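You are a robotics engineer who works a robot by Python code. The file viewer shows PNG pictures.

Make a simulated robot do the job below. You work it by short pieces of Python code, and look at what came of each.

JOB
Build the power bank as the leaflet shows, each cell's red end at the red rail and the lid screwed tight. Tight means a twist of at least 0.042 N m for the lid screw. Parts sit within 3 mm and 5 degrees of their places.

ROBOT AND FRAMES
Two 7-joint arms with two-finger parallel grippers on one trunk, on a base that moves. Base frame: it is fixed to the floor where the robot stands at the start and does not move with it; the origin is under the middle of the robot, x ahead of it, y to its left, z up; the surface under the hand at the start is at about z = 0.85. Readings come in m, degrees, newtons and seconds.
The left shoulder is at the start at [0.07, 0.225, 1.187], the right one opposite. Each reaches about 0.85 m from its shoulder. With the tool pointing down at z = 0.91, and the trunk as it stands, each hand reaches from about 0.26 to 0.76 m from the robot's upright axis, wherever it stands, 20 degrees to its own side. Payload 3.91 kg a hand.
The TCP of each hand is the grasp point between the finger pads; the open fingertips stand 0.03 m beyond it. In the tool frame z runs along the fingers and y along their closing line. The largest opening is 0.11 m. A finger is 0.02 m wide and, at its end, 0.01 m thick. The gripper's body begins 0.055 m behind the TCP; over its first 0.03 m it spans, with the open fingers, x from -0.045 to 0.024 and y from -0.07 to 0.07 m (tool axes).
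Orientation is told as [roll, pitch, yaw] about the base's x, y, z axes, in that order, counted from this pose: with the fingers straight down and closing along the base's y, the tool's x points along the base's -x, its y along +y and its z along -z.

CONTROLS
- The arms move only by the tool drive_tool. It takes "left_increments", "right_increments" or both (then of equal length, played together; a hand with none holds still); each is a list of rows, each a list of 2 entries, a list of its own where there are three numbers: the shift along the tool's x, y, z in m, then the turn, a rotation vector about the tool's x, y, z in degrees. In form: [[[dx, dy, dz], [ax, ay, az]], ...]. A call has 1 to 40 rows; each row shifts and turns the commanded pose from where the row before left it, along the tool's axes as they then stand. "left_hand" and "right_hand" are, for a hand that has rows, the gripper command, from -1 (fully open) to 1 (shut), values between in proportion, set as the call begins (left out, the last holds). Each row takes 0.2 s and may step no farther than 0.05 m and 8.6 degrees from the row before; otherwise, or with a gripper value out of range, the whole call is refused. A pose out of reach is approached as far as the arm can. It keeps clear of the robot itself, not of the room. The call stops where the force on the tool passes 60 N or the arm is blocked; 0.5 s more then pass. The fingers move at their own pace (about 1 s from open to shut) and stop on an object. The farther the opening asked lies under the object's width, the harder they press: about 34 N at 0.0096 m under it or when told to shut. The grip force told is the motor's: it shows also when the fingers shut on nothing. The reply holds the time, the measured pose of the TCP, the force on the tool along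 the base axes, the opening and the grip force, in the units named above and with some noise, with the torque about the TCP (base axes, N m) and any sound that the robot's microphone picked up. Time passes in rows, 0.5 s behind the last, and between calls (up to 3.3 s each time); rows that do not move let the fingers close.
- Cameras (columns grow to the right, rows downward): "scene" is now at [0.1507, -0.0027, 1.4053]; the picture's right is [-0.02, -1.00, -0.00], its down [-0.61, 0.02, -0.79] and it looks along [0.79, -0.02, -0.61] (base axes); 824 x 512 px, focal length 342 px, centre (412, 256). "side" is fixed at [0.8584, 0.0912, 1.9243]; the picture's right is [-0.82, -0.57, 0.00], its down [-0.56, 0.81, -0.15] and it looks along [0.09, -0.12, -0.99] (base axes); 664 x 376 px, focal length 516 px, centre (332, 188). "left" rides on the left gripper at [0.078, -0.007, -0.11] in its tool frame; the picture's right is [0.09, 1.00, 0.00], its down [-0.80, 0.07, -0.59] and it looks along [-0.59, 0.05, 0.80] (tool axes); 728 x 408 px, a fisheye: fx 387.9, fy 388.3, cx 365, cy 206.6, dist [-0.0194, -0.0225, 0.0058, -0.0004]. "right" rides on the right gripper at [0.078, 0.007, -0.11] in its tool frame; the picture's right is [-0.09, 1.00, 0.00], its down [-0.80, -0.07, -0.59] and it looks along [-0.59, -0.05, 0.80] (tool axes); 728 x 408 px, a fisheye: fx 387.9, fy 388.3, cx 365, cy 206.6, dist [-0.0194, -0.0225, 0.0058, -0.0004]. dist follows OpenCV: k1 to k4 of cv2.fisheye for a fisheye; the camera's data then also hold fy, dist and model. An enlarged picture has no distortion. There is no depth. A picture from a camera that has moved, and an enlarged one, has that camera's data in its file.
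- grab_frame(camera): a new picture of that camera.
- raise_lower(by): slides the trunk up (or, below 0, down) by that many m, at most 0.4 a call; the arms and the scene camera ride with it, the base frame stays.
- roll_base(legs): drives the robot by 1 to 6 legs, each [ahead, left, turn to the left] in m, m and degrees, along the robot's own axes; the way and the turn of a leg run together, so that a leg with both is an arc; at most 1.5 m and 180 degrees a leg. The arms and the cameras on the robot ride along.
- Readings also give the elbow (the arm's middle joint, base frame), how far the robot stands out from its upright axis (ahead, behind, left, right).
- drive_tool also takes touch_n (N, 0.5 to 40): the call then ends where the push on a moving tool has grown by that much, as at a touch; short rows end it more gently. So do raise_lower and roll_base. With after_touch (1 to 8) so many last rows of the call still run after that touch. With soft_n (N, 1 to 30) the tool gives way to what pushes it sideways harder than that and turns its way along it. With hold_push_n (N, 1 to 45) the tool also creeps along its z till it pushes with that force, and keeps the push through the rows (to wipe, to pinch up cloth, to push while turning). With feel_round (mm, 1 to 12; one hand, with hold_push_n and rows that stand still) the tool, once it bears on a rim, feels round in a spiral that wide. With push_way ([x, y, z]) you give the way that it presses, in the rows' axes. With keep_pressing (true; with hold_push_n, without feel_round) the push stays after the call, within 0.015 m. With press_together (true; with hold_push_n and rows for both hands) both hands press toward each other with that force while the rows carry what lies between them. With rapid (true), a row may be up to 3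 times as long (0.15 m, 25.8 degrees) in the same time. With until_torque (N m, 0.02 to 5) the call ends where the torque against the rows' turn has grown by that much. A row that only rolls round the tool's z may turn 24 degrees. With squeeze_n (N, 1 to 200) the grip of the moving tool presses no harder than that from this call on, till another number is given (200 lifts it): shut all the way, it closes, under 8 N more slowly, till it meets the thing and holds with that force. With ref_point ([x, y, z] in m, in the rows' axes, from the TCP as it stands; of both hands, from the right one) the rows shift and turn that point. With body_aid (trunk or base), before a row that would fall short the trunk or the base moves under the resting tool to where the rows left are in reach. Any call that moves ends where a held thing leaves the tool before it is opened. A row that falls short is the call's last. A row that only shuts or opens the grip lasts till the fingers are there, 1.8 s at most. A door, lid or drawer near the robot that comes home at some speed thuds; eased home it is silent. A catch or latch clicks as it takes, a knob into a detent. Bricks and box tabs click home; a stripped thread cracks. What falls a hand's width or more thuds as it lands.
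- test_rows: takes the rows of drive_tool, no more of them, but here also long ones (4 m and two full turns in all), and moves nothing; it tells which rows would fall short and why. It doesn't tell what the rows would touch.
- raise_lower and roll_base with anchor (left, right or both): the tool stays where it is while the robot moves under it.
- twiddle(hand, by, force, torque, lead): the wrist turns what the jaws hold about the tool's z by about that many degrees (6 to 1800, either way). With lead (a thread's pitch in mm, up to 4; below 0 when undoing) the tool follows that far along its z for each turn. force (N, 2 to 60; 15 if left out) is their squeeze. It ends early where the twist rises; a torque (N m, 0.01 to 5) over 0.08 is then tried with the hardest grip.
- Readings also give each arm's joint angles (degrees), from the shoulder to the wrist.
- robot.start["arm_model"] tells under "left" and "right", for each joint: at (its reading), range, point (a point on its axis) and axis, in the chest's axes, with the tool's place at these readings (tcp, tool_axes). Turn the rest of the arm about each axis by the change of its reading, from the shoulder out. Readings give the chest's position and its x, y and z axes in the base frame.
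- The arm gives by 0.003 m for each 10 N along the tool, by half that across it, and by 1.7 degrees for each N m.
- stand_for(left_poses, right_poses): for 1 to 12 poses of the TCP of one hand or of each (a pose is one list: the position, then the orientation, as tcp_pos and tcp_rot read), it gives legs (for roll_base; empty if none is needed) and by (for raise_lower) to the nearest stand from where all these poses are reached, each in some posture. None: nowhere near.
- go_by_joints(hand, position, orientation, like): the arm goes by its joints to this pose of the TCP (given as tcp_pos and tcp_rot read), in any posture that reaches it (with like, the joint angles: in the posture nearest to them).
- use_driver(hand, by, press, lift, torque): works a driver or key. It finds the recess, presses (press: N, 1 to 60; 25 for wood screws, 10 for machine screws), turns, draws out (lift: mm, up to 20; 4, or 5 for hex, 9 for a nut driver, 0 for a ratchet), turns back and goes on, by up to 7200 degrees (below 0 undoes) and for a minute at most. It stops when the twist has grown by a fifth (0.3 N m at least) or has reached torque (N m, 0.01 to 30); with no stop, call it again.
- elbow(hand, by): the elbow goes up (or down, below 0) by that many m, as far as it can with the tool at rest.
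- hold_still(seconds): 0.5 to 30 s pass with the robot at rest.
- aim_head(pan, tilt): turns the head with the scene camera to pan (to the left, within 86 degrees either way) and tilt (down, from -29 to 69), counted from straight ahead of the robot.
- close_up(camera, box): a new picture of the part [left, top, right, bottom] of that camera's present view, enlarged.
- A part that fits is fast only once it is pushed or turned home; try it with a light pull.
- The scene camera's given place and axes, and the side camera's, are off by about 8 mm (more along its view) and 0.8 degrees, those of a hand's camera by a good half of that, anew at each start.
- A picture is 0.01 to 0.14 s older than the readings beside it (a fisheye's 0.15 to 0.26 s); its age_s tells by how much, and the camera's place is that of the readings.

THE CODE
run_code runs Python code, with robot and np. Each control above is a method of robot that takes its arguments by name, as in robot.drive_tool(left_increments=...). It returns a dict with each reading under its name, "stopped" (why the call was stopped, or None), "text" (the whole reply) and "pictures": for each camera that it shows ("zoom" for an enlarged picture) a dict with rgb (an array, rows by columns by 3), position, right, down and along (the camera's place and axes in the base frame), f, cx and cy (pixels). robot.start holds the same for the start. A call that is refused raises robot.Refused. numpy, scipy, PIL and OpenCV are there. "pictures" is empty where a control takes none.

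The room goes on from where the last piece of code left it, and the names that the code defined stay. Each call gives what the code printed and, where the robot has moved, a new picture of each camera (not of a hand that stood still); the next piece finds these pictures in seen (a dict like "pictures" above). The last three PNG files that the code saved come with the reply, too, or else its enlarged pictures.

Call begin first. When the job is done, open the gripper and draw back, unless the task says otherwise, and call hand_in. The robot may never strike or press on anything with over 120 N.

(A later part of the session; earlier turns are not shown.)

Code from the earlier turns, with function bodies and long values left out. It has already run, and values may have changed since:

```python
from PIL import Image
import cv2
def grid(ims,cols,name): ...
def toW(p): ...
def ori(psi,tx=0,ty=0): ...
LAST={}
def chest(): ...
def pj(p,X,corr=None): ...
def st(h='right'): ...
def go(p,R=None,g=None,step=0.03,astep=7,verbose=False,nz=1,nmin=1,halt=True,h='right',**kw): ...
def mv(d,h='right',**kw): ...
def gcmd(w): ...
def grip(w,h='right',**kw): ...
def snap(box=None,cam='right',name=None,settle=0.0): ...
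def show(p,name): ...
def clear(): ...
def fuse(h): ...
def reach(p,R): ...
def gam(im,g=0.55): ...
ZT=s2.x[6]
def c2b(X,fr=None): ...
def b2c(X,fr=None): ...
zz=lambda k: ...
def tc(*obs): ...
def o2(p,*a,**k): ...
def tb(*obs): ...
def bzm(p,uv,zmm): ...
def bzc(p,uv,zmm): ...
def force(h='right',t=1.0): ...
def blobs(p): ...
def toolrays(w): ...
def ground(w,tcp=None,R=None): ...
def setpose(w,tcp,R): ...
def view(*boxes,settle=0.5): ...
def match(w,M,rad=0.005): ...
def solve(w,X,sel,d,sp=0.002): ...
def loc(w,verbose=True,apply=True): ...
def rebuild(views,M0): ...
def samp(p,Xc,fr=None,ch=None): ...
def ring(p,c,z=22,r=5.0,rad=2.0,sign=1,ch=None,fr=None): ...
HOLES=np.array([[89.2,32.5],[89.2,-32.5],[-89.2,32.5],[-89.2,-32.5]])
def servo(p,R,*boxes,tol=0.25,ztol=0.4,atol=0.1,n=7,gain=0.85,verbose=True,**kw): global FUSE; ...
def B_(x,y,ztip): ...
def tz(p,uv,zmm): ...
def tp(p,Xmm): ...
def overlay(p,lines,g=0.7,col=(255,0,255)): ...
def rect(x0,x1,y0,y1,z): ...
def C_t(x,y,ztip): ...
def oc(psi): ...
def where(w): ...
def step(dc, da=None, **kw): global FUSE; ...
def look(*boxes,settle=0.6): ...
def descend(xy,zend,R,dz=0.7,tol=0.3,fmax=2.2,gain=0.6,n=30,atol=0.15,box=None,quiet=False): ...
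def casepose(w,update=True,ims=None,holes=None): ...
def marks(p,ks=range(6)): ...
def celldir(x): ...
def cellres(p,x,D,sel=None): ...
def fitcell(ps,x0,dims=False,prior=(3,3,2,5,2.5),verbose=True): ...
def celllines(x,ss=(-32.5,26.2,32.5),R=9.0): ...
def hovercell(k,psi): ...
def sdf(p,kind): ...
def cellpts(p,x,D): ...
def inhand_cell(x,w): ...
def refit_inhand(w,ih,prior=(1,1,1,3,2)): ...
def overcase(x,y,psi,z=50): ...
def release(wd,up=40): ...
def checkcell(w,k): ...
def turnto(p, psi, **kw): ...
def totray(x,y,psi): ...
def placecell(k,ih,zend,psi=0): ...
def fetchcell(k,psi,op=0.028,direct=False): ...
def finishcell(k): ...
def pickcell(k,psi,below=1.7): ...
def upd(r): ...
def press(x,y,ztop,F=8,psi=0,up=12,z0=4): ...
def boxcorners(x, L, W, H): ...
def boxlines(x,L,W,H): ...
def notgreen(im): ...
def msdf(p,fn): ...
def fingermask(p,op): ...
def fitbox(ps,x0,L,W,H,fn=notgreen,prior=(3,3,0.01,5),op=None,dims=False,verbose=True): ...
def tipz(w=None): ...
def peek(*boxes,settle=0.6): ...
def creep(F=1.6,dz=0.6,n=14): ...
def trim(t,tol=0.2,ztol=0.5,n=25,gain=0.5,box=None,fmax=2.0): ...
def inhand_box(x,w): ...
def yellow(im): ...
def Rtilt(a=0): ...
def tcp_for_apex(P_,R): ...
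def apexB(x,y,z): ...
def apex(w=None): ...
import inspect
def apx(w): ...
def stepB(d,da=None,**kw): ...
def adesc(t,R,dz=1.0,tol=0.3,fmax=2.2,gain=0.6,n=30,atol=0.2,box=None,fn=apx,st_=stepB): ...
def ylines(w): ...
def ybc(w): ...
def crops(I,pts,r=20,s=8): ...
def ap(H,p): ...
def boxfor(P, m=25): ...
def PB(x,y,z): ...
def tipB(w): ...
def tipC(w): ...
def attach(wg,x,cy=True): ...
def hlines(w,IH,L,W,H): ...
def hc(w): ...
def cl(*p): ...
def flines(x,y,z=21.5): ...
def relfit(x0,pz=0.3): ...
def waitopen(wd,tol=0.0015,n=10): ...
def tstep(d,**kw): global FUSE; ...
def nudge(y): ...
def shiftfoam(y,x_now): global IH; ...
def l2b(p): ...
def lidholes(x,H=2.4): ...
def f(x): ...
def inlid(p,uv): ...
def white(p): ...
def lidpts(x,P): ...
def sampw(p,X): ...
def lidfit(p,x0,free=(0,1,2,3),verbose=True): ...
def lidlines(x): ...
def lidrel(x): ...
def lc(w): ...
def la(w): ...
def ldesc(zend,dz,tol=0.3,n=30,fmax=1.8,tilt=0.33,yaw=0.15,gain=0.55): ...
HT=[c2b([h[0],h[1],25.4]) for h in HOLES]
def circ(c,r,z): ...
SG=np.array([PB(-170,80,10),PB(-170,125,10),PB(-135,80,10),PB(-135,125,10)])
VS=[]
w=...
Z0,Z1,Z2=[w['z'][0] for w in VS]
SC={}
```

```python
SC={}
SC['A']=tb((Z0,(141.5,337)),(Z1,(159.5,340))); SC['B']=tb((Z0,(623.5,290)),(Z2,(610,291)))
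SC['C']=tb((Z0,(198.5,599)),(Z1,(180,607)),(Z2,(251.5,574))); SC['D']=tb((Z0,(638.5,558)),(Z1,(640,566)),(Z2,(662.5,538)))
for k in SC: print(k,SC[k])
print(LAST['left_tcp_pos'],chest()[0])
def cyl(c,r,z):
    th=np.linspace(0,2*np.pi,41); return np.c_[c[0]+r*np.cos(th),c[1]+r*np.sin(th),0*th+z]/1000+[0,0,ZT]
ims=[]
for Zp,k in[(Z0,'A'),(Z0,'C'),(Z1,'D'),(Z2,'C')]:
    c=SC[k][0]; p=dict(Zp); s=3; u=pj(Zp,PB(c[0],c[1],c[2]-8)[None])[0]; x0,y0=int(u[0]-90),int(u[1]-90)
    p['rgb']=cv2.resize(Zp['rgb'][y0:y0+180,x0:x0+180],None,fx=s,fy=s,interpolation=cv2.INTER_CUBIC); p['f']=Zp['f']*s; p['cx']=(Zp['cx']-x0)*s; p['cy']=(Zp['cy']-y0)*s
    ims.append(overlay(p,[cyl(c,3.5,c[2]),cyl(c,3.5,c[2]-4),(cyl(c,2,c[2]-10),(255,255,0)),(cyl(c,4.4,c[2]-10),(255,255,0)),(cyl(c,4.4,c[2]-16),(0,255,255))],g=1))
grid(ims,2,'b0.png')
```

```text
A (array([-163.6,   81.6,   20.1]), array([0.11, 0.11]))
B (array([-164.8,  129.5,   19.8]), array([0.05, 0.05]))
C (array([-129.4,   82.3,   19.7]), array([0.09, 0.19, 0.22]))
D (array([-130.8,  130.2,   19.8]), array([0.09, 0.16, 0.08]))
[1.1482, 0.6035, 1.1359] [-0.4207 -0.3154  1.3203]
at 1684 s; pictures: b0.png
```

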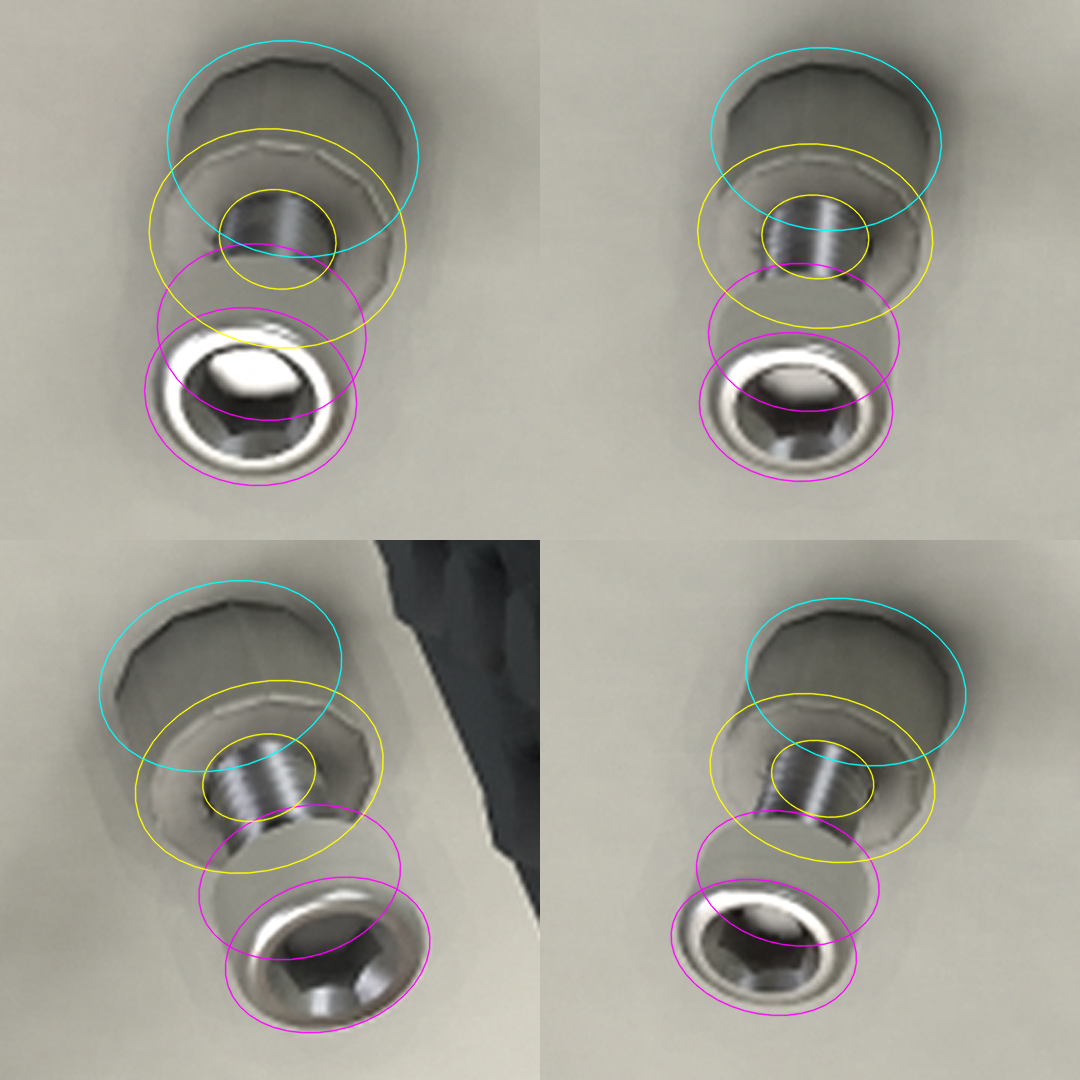

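```python
print(bzm(Z0,(449,694),4),bzm(Z2,(537,1383-728),4),bzm(Z1,(1120-728,699),4))
def crop(Zp,P,h=90,s=3):
    p=dict(Zp); u=pj(Zp,np.atleast_2d(P))[0]; x0,y0=int(np.clip(u[0]-h,0,728-2*h)),int(np.clip(u[1]-h,0,728-2*h))
    p['rgb']=cv2.resize(Zp['rgb'][y0:y0+2*h,x0:x0+2*h],None,fx=s,fy=s,interpolation=cv2.INTER_CUBIC); p['f']=Zp['f']*s; p['cx']=(Zp['cx']-x0)*s; p['cy']=(Zp['cy']-y0)*s
    for k in ('fm','wh','gray'): p.pop(k,None)
    return p
def slines(c): return [cyl(c,3.3,c[2]),cyl(c,3.3,c[2]-4),(cyl(c,2.2,c[2]),(255,255,0))]
c=SC['B'][0]
go(B_(-180,c[1],40),ori(270),g=gcmd(0.016),squeeze_n=40); upd(robot.hold_still(seconds=2.0)); print(LAST['right_opening'])
go(B_(c[0],c[1],26),ori(270),step=0.004,touch_n=4,verbose=True)
w=look([310,130,390,210]); print(w['n'],tipB(w))
zs=snap([440,230,560,330],'side')
grid([overlay(w['z'][0],slines(c),g=1),zs['rgb']],2,'b1.png')
```

```text
[-98.9 107.9   4. ] [-99.  108.3   4. ] [-98.8 107.6   4. ]
0.016
R p [-164.8  129.5  908. ] rd [ 2.2 -2.2 -0.7] rot [  0.  -0. -90.] F [ 1.  -0.4 -0.1] open 16.0 grip 0.1 q [  79  123 -117  121  -56  -12 -146]
8 [-163.6328  129.2134   25.3338]
at 1690 s; pictures: scene, right, side, b1.png
```

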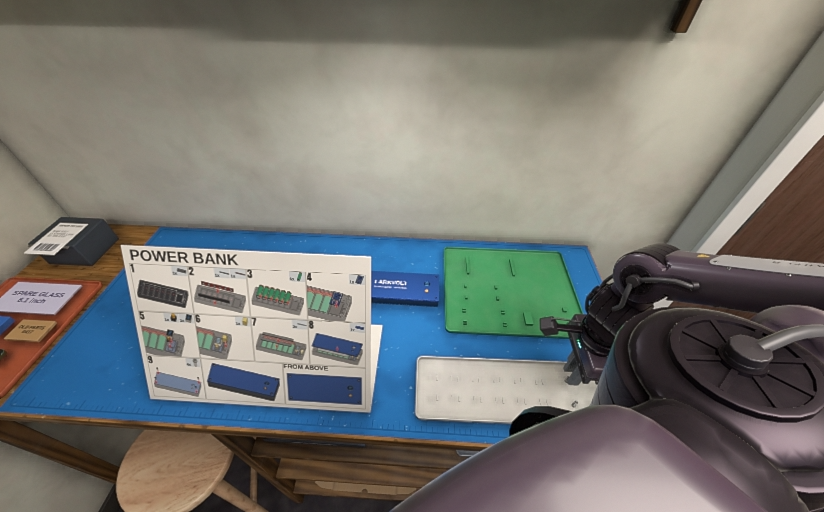

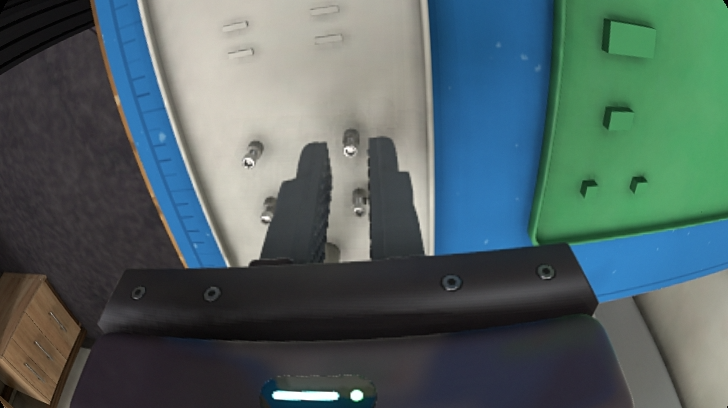

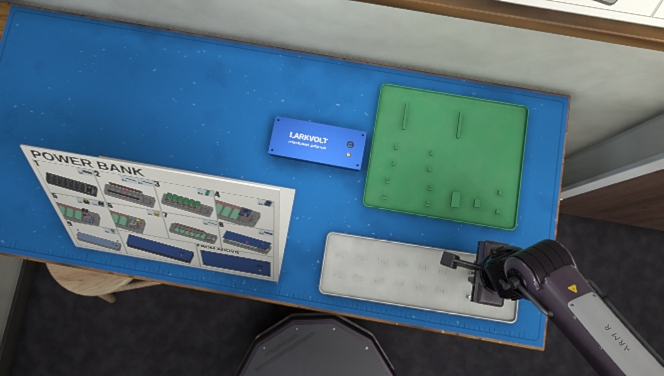

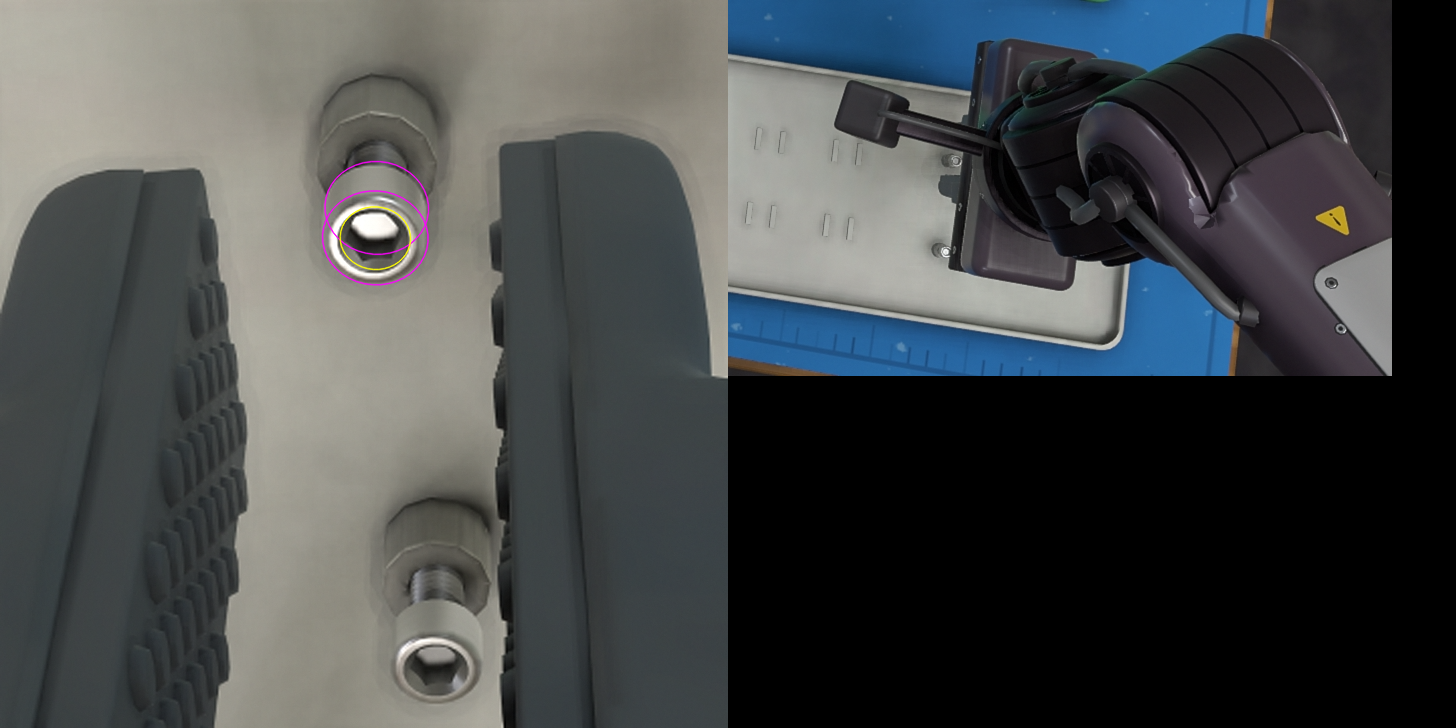

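```python
w=adesc([c[0],c[1],16.0],ori(270),dz=2.5,tol=0.33,fn=tipB,box=[310,130,390,210],atol=0.3,gain=0.5,n=30)
w0=w
if abs(tipB(w)[2]-16)<0.8 and w['F'][2]<2.2:
    grip(0,squeeze_n=15); upd(robot.hold_still(seconds=1.0)); st()
    w=look([310,130,390,210]); print(tipB(w),w['F'])
grid([overlay(w0['z'][0],slines(c),g=1),overlay(w['z'][0],slines(c),g=1)],2,'b0.png')
```

```text
[-163.62  129.29   25.34] [ 0.01  0.06 -0.17] [-0.2 -0.1  0.1] 8
   [-163.61  129.27   25.35] [ 0.01  0.07 -0.17] [-0.3 -0.4  0.2] 8
   [-163.63  129.27   25.38] [ 0.02  0.07 -0.18] [ 0.4 -0.2  0.3] 8
   [-164.86  129.18   25.73] [ 0.01  0.08 -0.18] [ 0.8 -2.  -0.6] 8
   [-165.31  129.13   22.15] [ 0.01  0.08 -0.18] [0.2 0.1 0. ] 7
   [-164.61  130.13   22.52] [ 0.    0.08 -0.17] [0.  0.1 0.9] 8
   [-164.66  130.16   22.52] [-0.    0.08 -0.16] [ 0.3 -0.6  0.5] 8
   [-164.87  130.15   21.95] [ 0.    0.07 -0.18] [-0.2  1.2 -0.6] 7
   [-165.    129.1    22.34] [-0.01  0.06 -0.17] [ 0.3  0.3 -0.2] 7
   [-165.05  129.12   22.36] [-0.    0.06 -0.17] [-0.1  0.4  0. ] 7
   [-164.85  129.77   22.49] [-0.01  0.06 -0.17] [ 0.3 -1.  -0.4] 8
   [-165.02  129.68   19.89] [-0.    0.06 -0.19] [0.1 1.2 0.7] 7
   [-165.16  128.66   17.27] [-0.01  0.05 -0.19] [-0.   0.4  0.4] 7
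   [-164.38  129.64   17.69] [-0.    0.06 -0.19] [0.3 0.2 0.3] 7
   [-164.44  129.67   17.63] [-0.03  0.05 -0.18] [ 0.1 -0.4  0.3] 7
   [-165.75  129.52   17.16] [-0.01  0.04 -0.19] [-0.  -0.1 -0.3] 7
   [-164.89  129.53   17.51] [-0.01  0.06 -0.17] [-0.   0.4 -0.1] 7
   [-164.57  129.47   14.94] [-0.01  0.05 -0.16] [0.3 0.4 0.3] 6
at 1710 s; pictures: scene, right, side, b0.png
```

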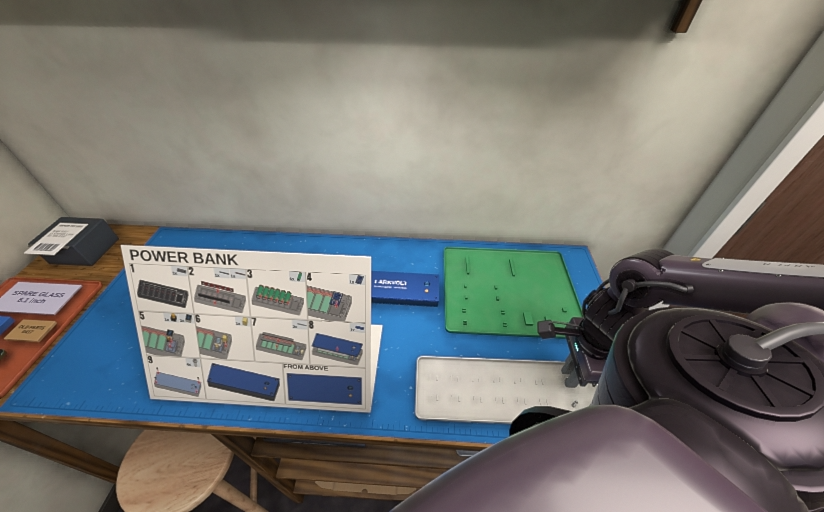

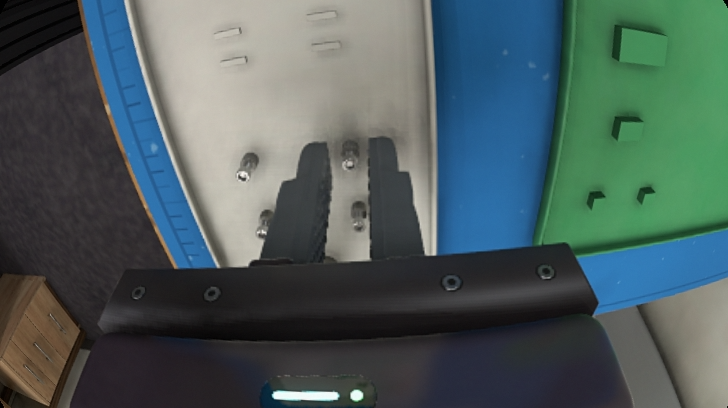

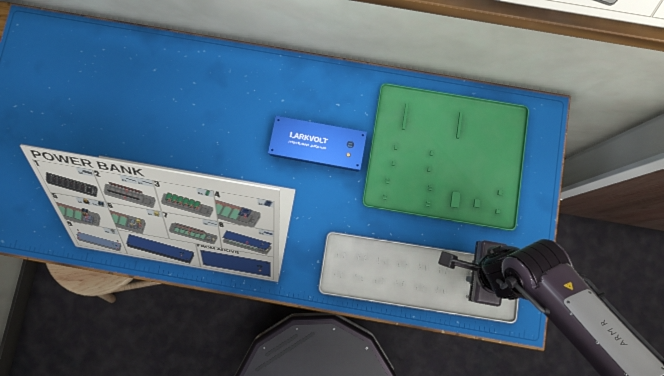

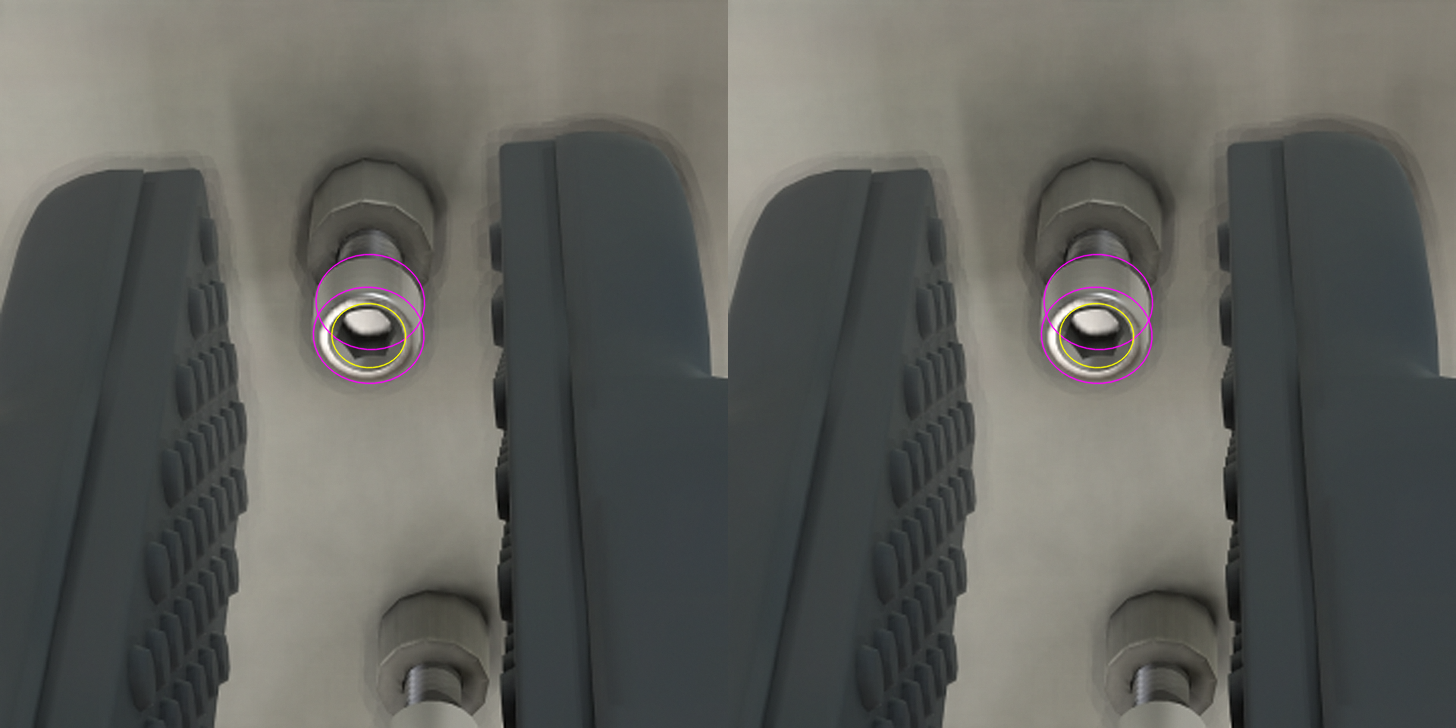

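```python
grip(0,squeeze_n=15); upd(robot.hold_still(seconds=1.0)); st()
wg=look([320,125,380,185]); print(tipB(wg),wg['F'])
SH=wg['R'].T@(PB(*c)-wg['tcp']); print(SH*1000); SH[1]=0; SR=wg['R'].T
def shl(w):
    th=np.linspace(0,2*np.pi,41); o=[]
    for r,z in[(3.3,0),(3.3,-4),(2.2,0),(2.0,-16)]:
        P=np.c_[r*np.cos(th),r*np.sin(th),0*th+z]/1000; o.append(w['tcp']+(SH+P@SR.T)@w['R'].T)
    return o
mv([0,0,9],step=0.0015,touch_n=6); print(force(t=0.5)); mv([0,0,20],step=0.005)
w=look([320,125,380,185]); print(LAST['right_opening'])
grid([overlay(wg['z'][0],shl(wg),g=1),overlay(w['z'][0],shl(w),g=1)],2,'b1.png')
```

```text
R p [-164.6  129.5  897. ] rd [-1.9 -1.2  0.4] rot [  0.05  -0.01 -89.84] F [-0.2  0.8  0.9] open 5.9 grip 13.3 q [  82  122 -121  119  -54  -13 -147]
[-164.9975  129.22     14.6874] [ 0.2357 -0.4409  0.4   ]
[-0.2036  0.2773 24.1875]
[-0.0427  1.5647  0.4   ]
0.0059
at 1717 s; pictures: scene, right, side, b1.png
```

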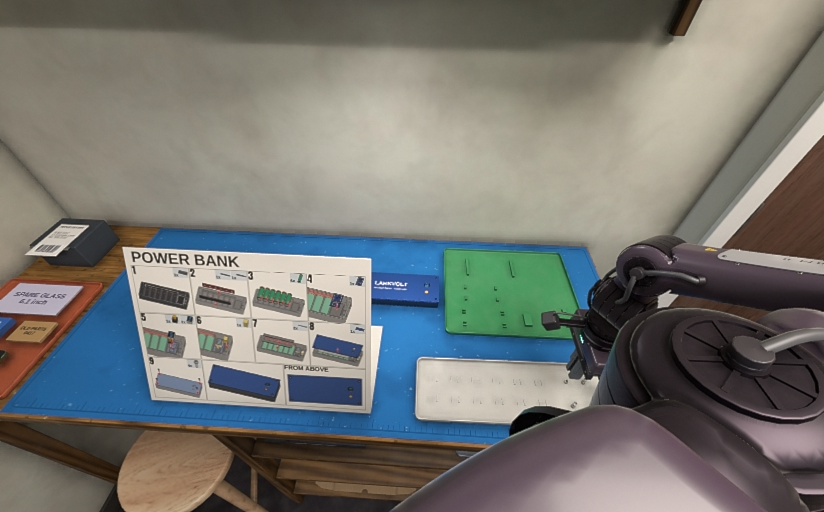

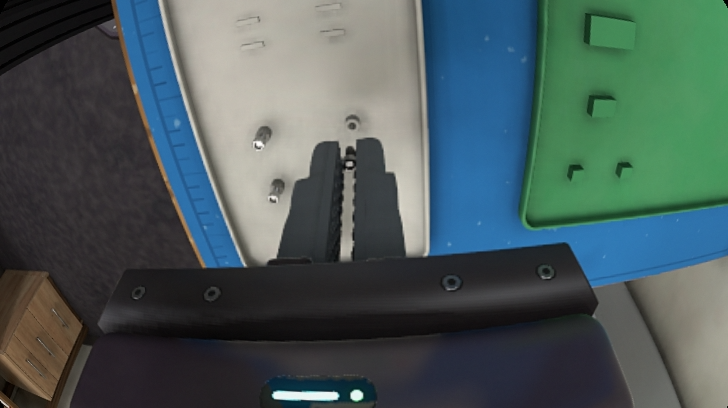

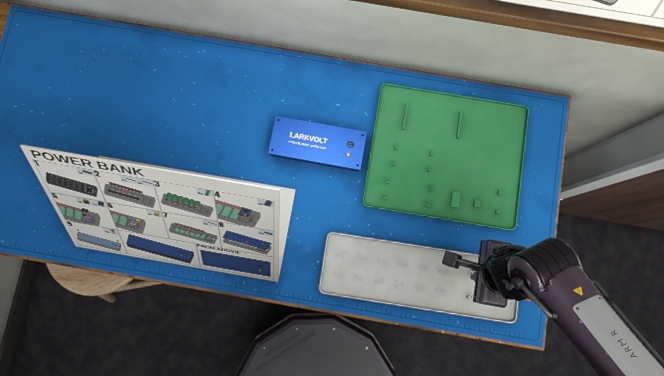

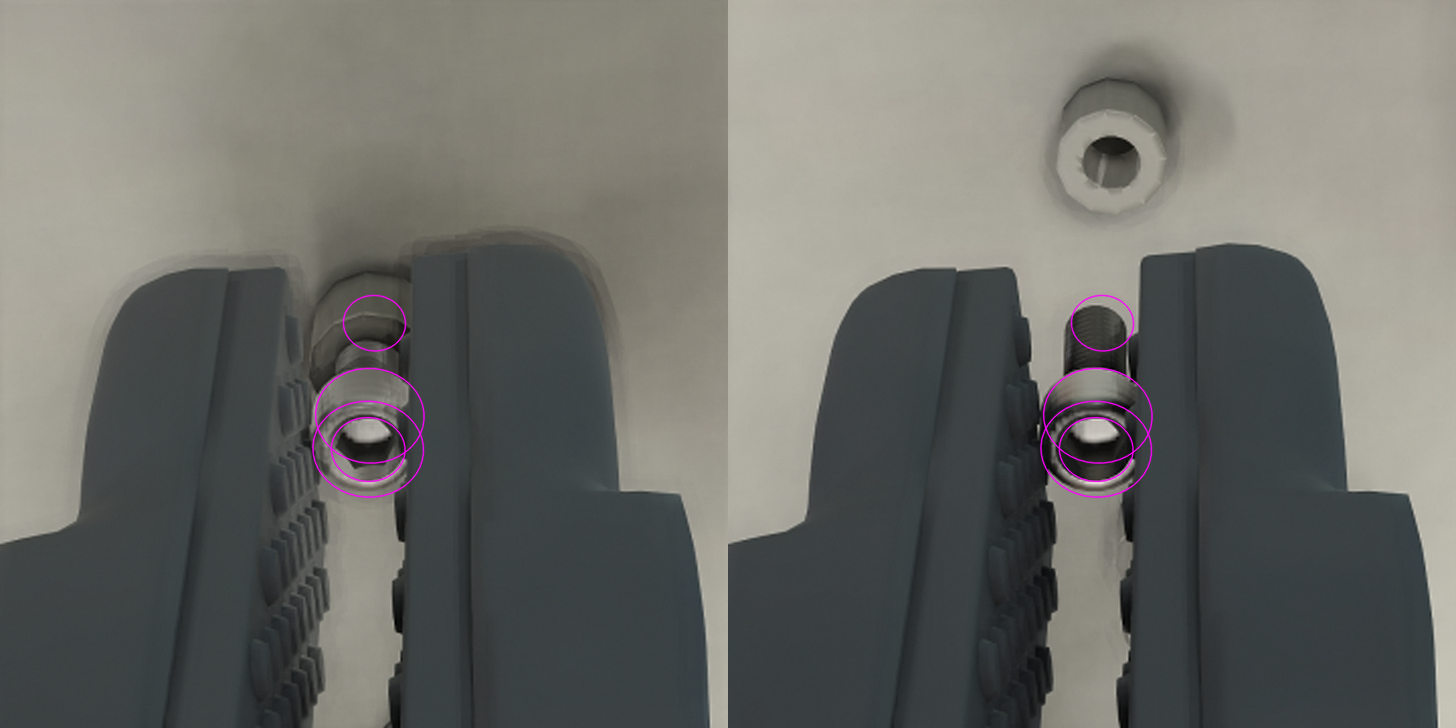

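```python
for h in HOLES: print(h,[reach(C_t(h[0],h[1],z),oc(ps)) for z in (30,170) for ps in (270,180)])
go(B_(-230,150,70),ori(270)); go(C_t(89.2,-32.5,70),oc(270),verbose=True)
w=look([320,125,380,185]); 
def scenebox(P,h=25):
    p=seen['scene'] if False else robot.grab_frame(camera='scene')['pictures']['scene']
    X=toW(P)-np.array(p['position']); u=p['cx']+p['f']*X@np.array(p['right'])/(X@np.array(p['along'])); v=p['cy']+p['f']*X@np.array(p['down'])/(X@np.array(p['along']))
    return [int(u-h),int(v-h),int(u+h),int(v+h)]
zc=snap(scenebox(w['tcp']+w['R']@[0,0,0.03],22),'scene')
grid([overlay(w['z'][0],shl(w),g=0.8),gam(zc['rgb'],0.8)],2,'b0.png')
```

```text
[89.2 32.5] [(23, 65), (23, 65), (10, 75), (10, 75)]
[ 89.2 -32.5] [(23, 84), (23, 84), (10, 94), (10, 94)]
[-89.2  32.5] [(20, 25), (20, 25), (13, 45), (13, 45)]
[-89.2 -32.5] [(23, 58), (23, 58), (15, 71), (15, 71)]
R p [-428.7  303.3  952.1] rd [ 1.3 -1.4  0.4] rot [  0.01   0.02 -90.17] F [0.2 0.  0.9] open 5.9 grip 13.0 q [  86   67 -104   89  -72   -2 -116]
at 1721 s; pictures: scene, right, side, b0.png
```

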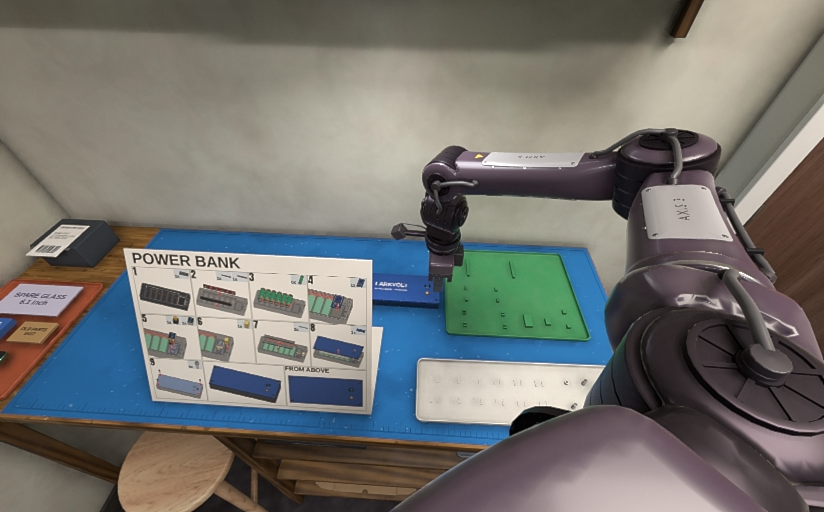

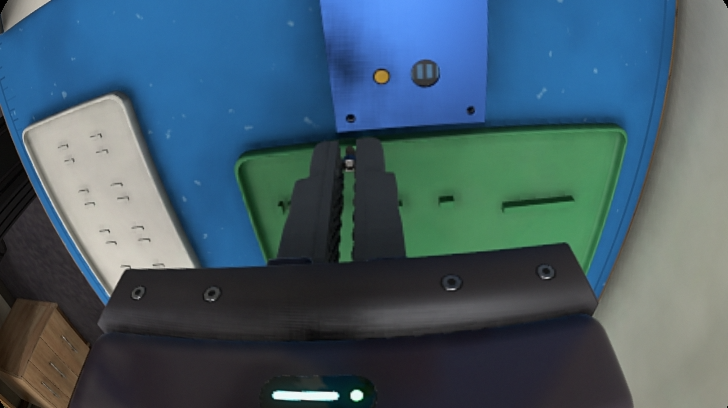

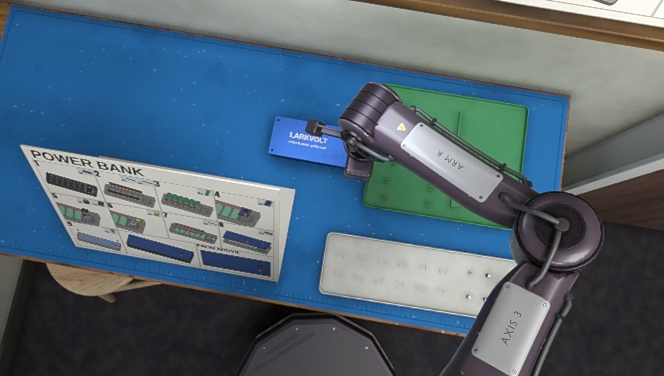

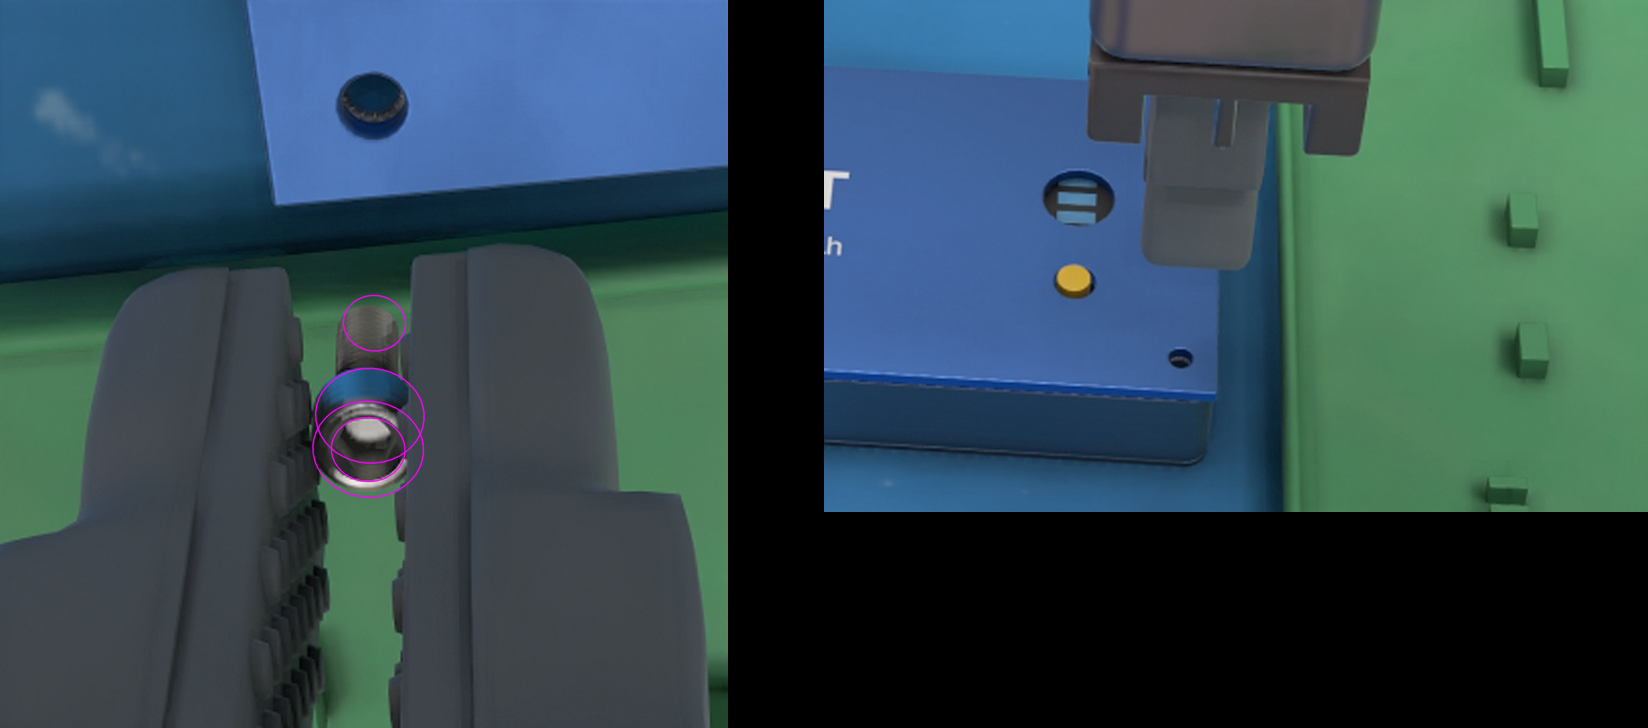

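```python
ST=SH+SR@np.array([0,0,-0.016])+np.array([-0.3,-0.4,0])/1000; print(ST*1000)
def stc(w): return b2c(w['tcp']+w['R']@ST)
def lidring(w,h,k=0):
    r_=ring(w['z'][k],h,25.4,r=2.65,rad=1.5,sign=-1); return None if r_ is None else (np.round(r_[0],2),round(r_[1],1))
h=HOLES[1]; print(lidring(w,h))
R=oc(270); go(c2b([h[0],h[1],33])-R@ST,R,step=0.008)
w=look([320,110,380,170]); print(stc(w),lidring(w,h))
w=adesc([h[0],h[1],26.8],R,dz=2.5,tol=0.35,fn=stc,st_=step,box=[320,120,380,180],atol=0.35,gain=0.5)
Image.fromarray(overlay(w['z'][0],shl(w)+[(circ(h,2.65,25.4),(255,255,0))],g=0.7)).save('b1.png')
```

```text
[-0.4871 -0.3935 40.1875]
(array([ 89.45, -32.35]), np.float64(33.9))
[ 88.824  -32.9843  34.0907] (array([ 89.4 , -32.55]), np.float64(27.5))
   [ 88.83 -32.9   34.12] [ 0.19  0.11 -0.08] [ 0.6 -0.8  0.1] 27
   [ 89.4  -32.85  33.28] [ 0.19  0.12 -0.07] [-0.2  0.6  0. ] 27
   [ 88.71 -32.29  33.57] [ 0.18  0.11 -0.08] [0.  0.1 0.1] 28
   [ 89.26 -32.17  33.76] [ 0.19  0.11 -0.08] [-0.9 -0.1 -0.1] 28
   [ 89.79 -32.18  30.91] [ 0.19  0.12 -0.09] [-0.   0.4 -0.2] 29
   [ 89.8  -32.14  30.95] [ 0.19  0.12 -0.08] [ 0.5 -0.1  0.9] 28
   [ 89.45 -33.15  31.12] [ 0.19  0.11 -0.08] [ 1.   0.2 -0.5] 27
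   [ 89.42 -33.17  31.11] [ 0.19  0.12 -0.08] [-1.  -0.1 -0.1] 28
   [ 89.41 -33.16  31.12] [ 0.2   0.11 -0.08] [-0.7 -0.6  0.5] 28
   [ 88.83 -32.2   31.31] [ 0.19  0.11 -0.08] [-0.2  0.2  0.6] 27
   [ 88.89 -32.23  31.28] [ 0.19  0.11 -0.08] [ 0.   0.1 -0.2] 27
   [ 89.   -32.19  28.95] [ 0.2   0.12 -0.08] [-0.6  0.8 -0.4] 28
   [ 89.57 -32.14  26.72] [ 0.19  0.11 -0.08] [0.3 0.5 0.3] 26
   [ 89.21 -33.16  26.9 ] [ 0.19  0.12 -0.07] [0.5 0.1 0.9] 27
   [ 88.68 -32.22  26.06] [ 0.18  0.11 -0.08] [-0.9 -0.3 -0.5] 26
   [ 89.28 -33.11  26.21] [ 0.18  0.1  -0.08] [-0.2 -0.7 -1. ] 26
   [ 89.11 -32.49  26.47] [ 0.19  0.11 -0.09] [-0.   0.4 -0.5] 26
at 1742 s; pictures: scene, right, side, b1.png
```

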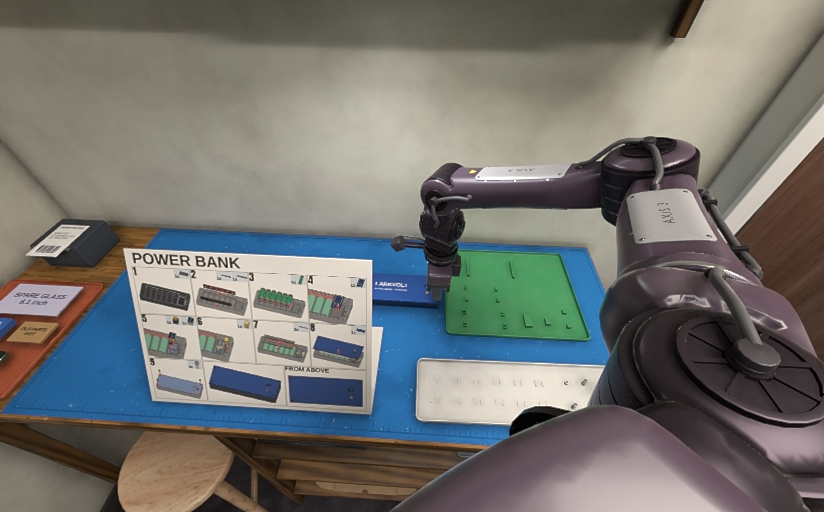

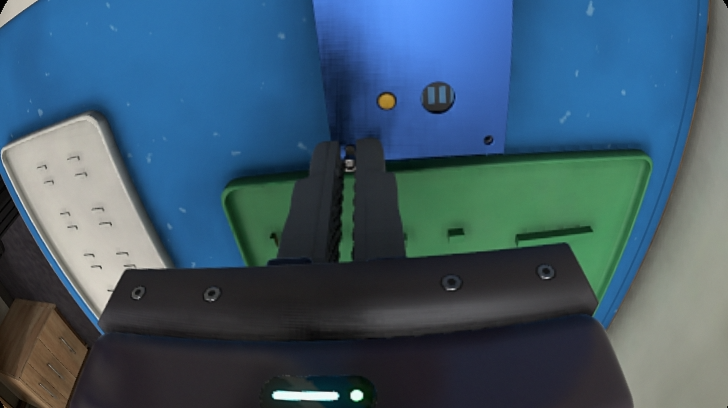

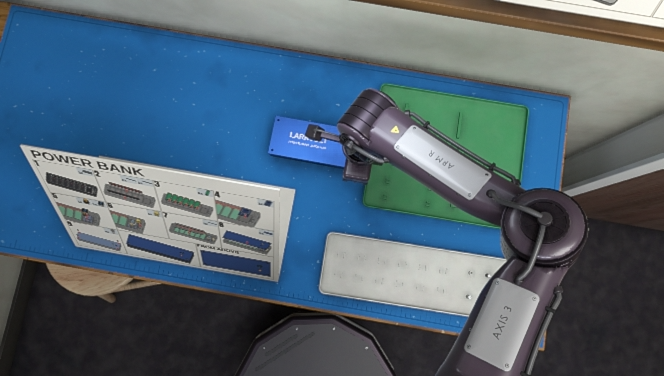

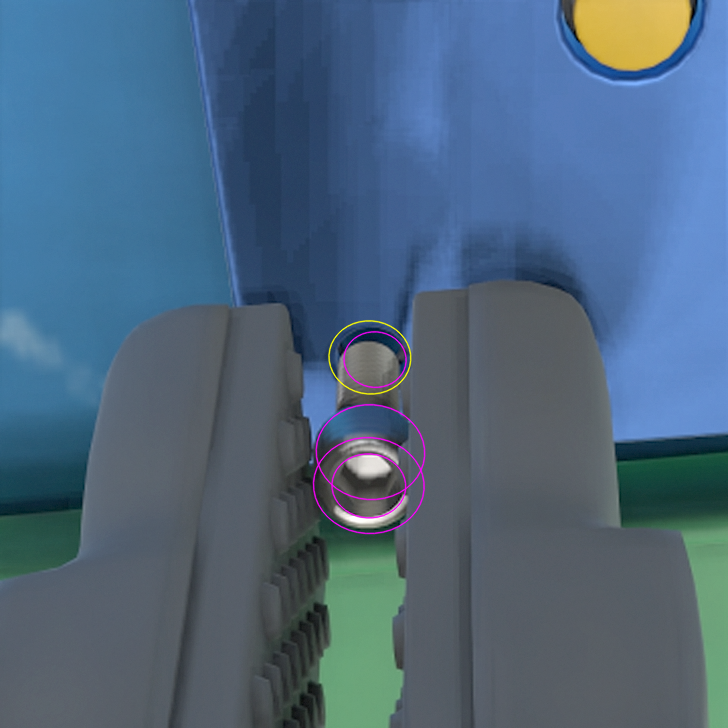

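```python
w=adesc([h[0],h[1],18.0],R,dz=0.7,tol=0.5,fn=stc,st_=step,box=[320,120,380,180],atol=0.5,gain=0.4,fmax=1.6,n=20)
Image.fromarray(overlay(w['z'][0],shl(w)+[(circ(h,2.65,25.4),(255,255,0))],g=0.7)).save('b0.png')
```

```text
[ 89.16 -32.5   26.45] [ 0.19  0.13 -0.08] [-0.4 -0.8  0.1] 27
   [ 89.17 -32.47  26.46] [ 0.19  0.11 -0.08] [ 0.5 -0.2  0.4] 26
   [ 89.08 -32.46  24.86] [ 0.18  0.1  -0.09] [ 0.   0.  -0.1] 27
   [ 89.09 -32.42  24.89] [ 0.18  0.11 -0.09] [ 0.5 -0.  -0.8] 27
   [ 88.88 -32.44  24.07] [ 0.19  0.14 -0.08] [0.4 0.2 0.4] 26
   [ 89.4  -32.41  23.25] [ 0.19  0.12 -0.08] [ 0.5  0.3 -0.6] 26
   [ 88.93 -32.45  22.42] [ 0.18  0.11 -0.09] [ 0.2 -0.3 -0.1] 26
   [ 88.82 -32.48  21.59] [ 0.2   0.15 -0.08] [ 0.6 -0.3 -0.7] 27
   [ 89.22 -32.44  20.76] [ 0.19  0.12 -0.09] [-0.3  0.1  0.5] 26
   [ 88.9  -32.54  19.91] [ 0.18  0.13 -0.09] [0.2 0.1 0.5] 27
   [ 88.86 -32.55  19.06] [ 0.19  0.17 -0.08] [ 0.9 -0.1 -0.4] 26
   [ 88.78 -32.67  18.16] [ 0.21  0.17 -0.08] [ 2.2 -0.1 -0.2] 25
at 1755 s; pictures: scene, right, side, b0.png
```

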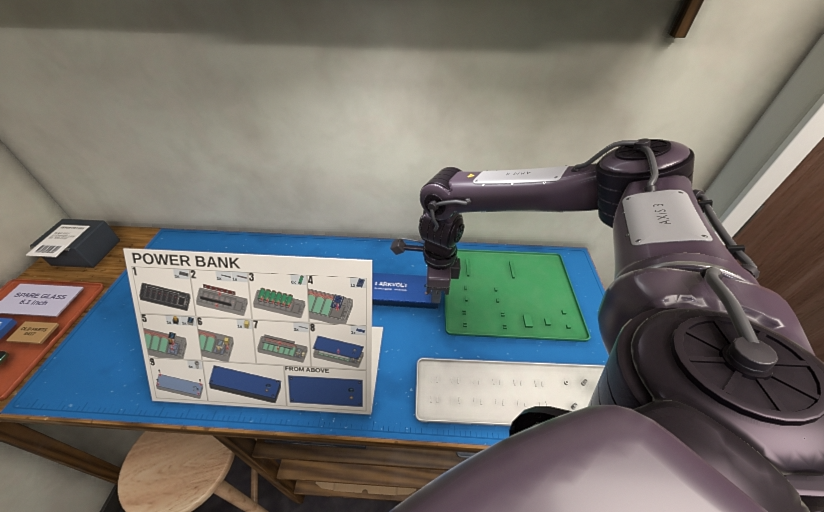

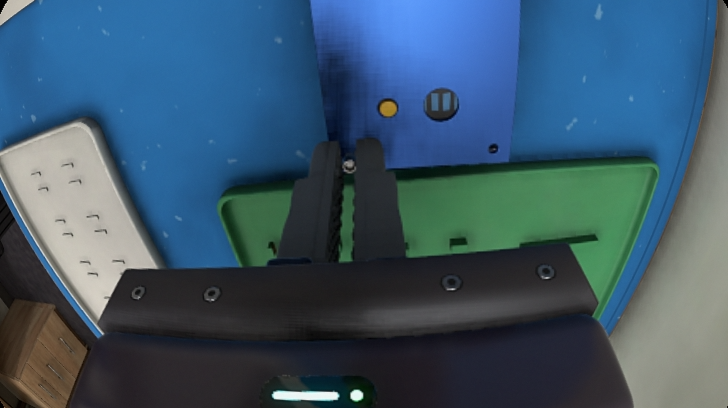

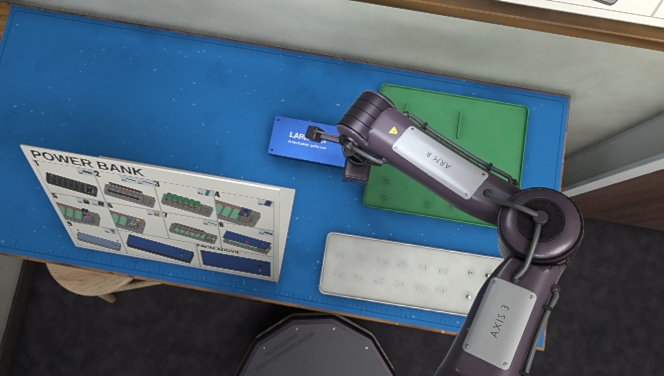

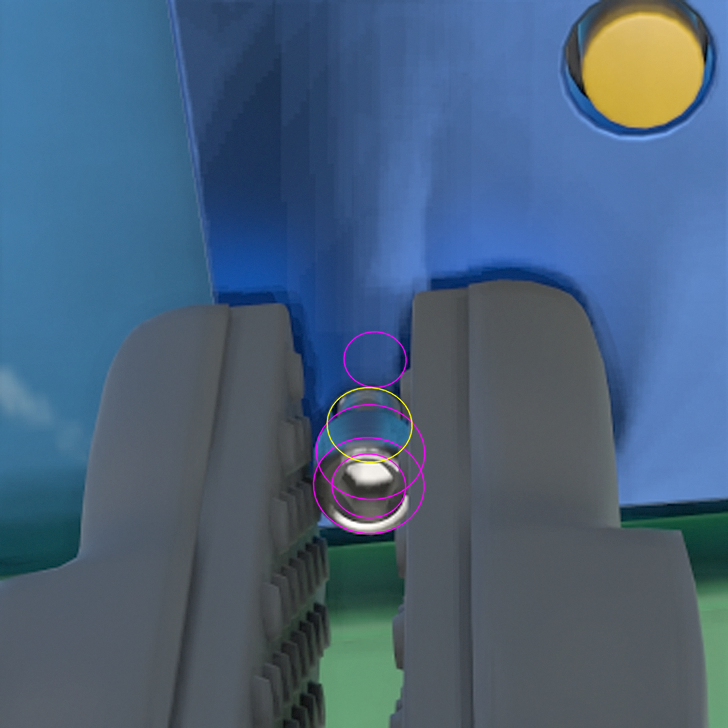

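```python
step([0.4,0.05,0])
w=adesc([h[0]-0.05,h[1],15.2],R,dz=0.6,tol=0.6,fn=stc,st_=step,box=[320,120,380,180],atol=0.5,gain=0.4,fmax=1.6,n=12)
Image.fromarray(overlay(w['z'][0],shl(w)+[(circ(h,2.65,25.4),(255,255,0))],g=0.7)).save('b1.png')
```

```text
[ 89.46 -32.4   18.65] [ 0.18  0.12 -0.07] [-0.1 -0.4 -0.3] 26
   [ 89.39 -32.53  18.01] [ 0.19  0.11 -0.08] [-0.7 -0.7 -0.3] 25
   [ 89.41 -32.46  16.59] [ 0.18  0.07 -0.1 ] [-1.7 -0.  -2.3] 25
   [ 89.43 -32.45  16.58] [ 0.19  0.13 -0.08] [ 0.4 -0.2 -1. ] 25
   [ 89.42 -32.47  16.55] [ 0.16  0.16 -0.07] [ 2.5 -1.   2.3] 25
at 1761 s; pictures: scene, side, b1.png
```

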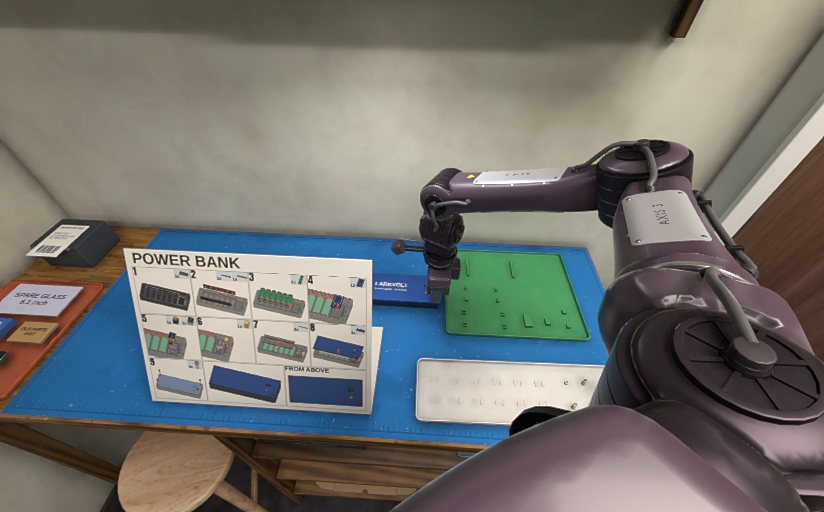

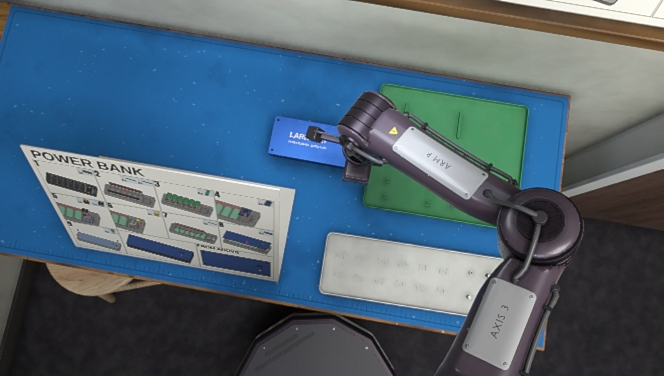

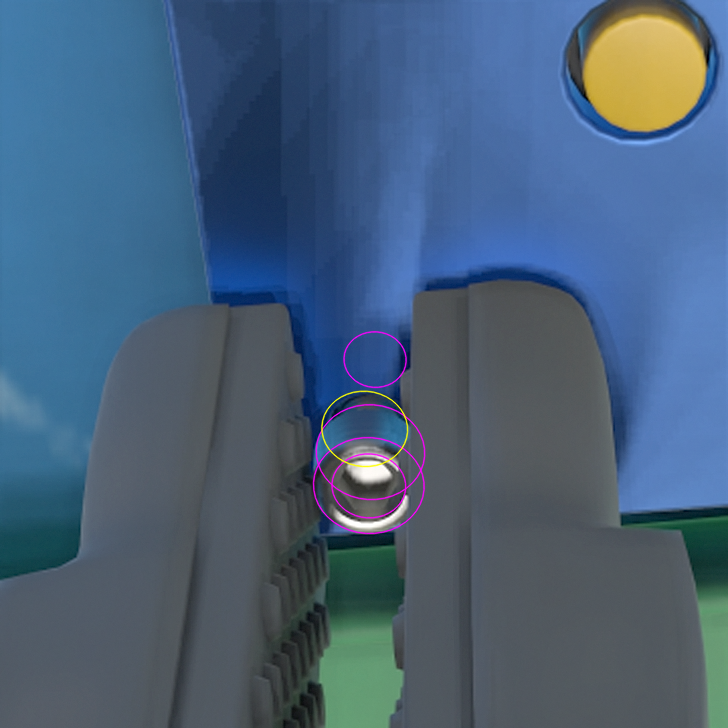

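```python
step([0.2,0,0.4]); grip(0.014,squeeze_n=40); upd(robot.hold_still(seconds=1.0)); print(LAST['right_opening'])
mv([0,0,7],step=0.002); mv([0,0,25],step=0.006,g=gcmd(0.016))
w=look(boxfor(c2b([h[0],h[1],30]),30),boxfor(HT[0],30)); print(w['n'],lidring(w,HOLES[0],1))
def hlines_(h,z): return [circ(h,3.3,z),circ(h,3.3,z-4),(circ(h,2.2,z),(255,255,0))]
grid([overlay(w['z'][0],hlines_(h,32.55),g=0.7),overlay(w['z'][1],[circ(HOLES[0],2.65,25.4),(circ(HOLES[0],2.0,22.4),(255,255,0))],g=0.6)],2,'b0.png')
```

```text
0.014
30 (array([89.5 , 32.45]), np.float64(30.4))
at 1767 s; pictures: scene, right, side, b0.png
```

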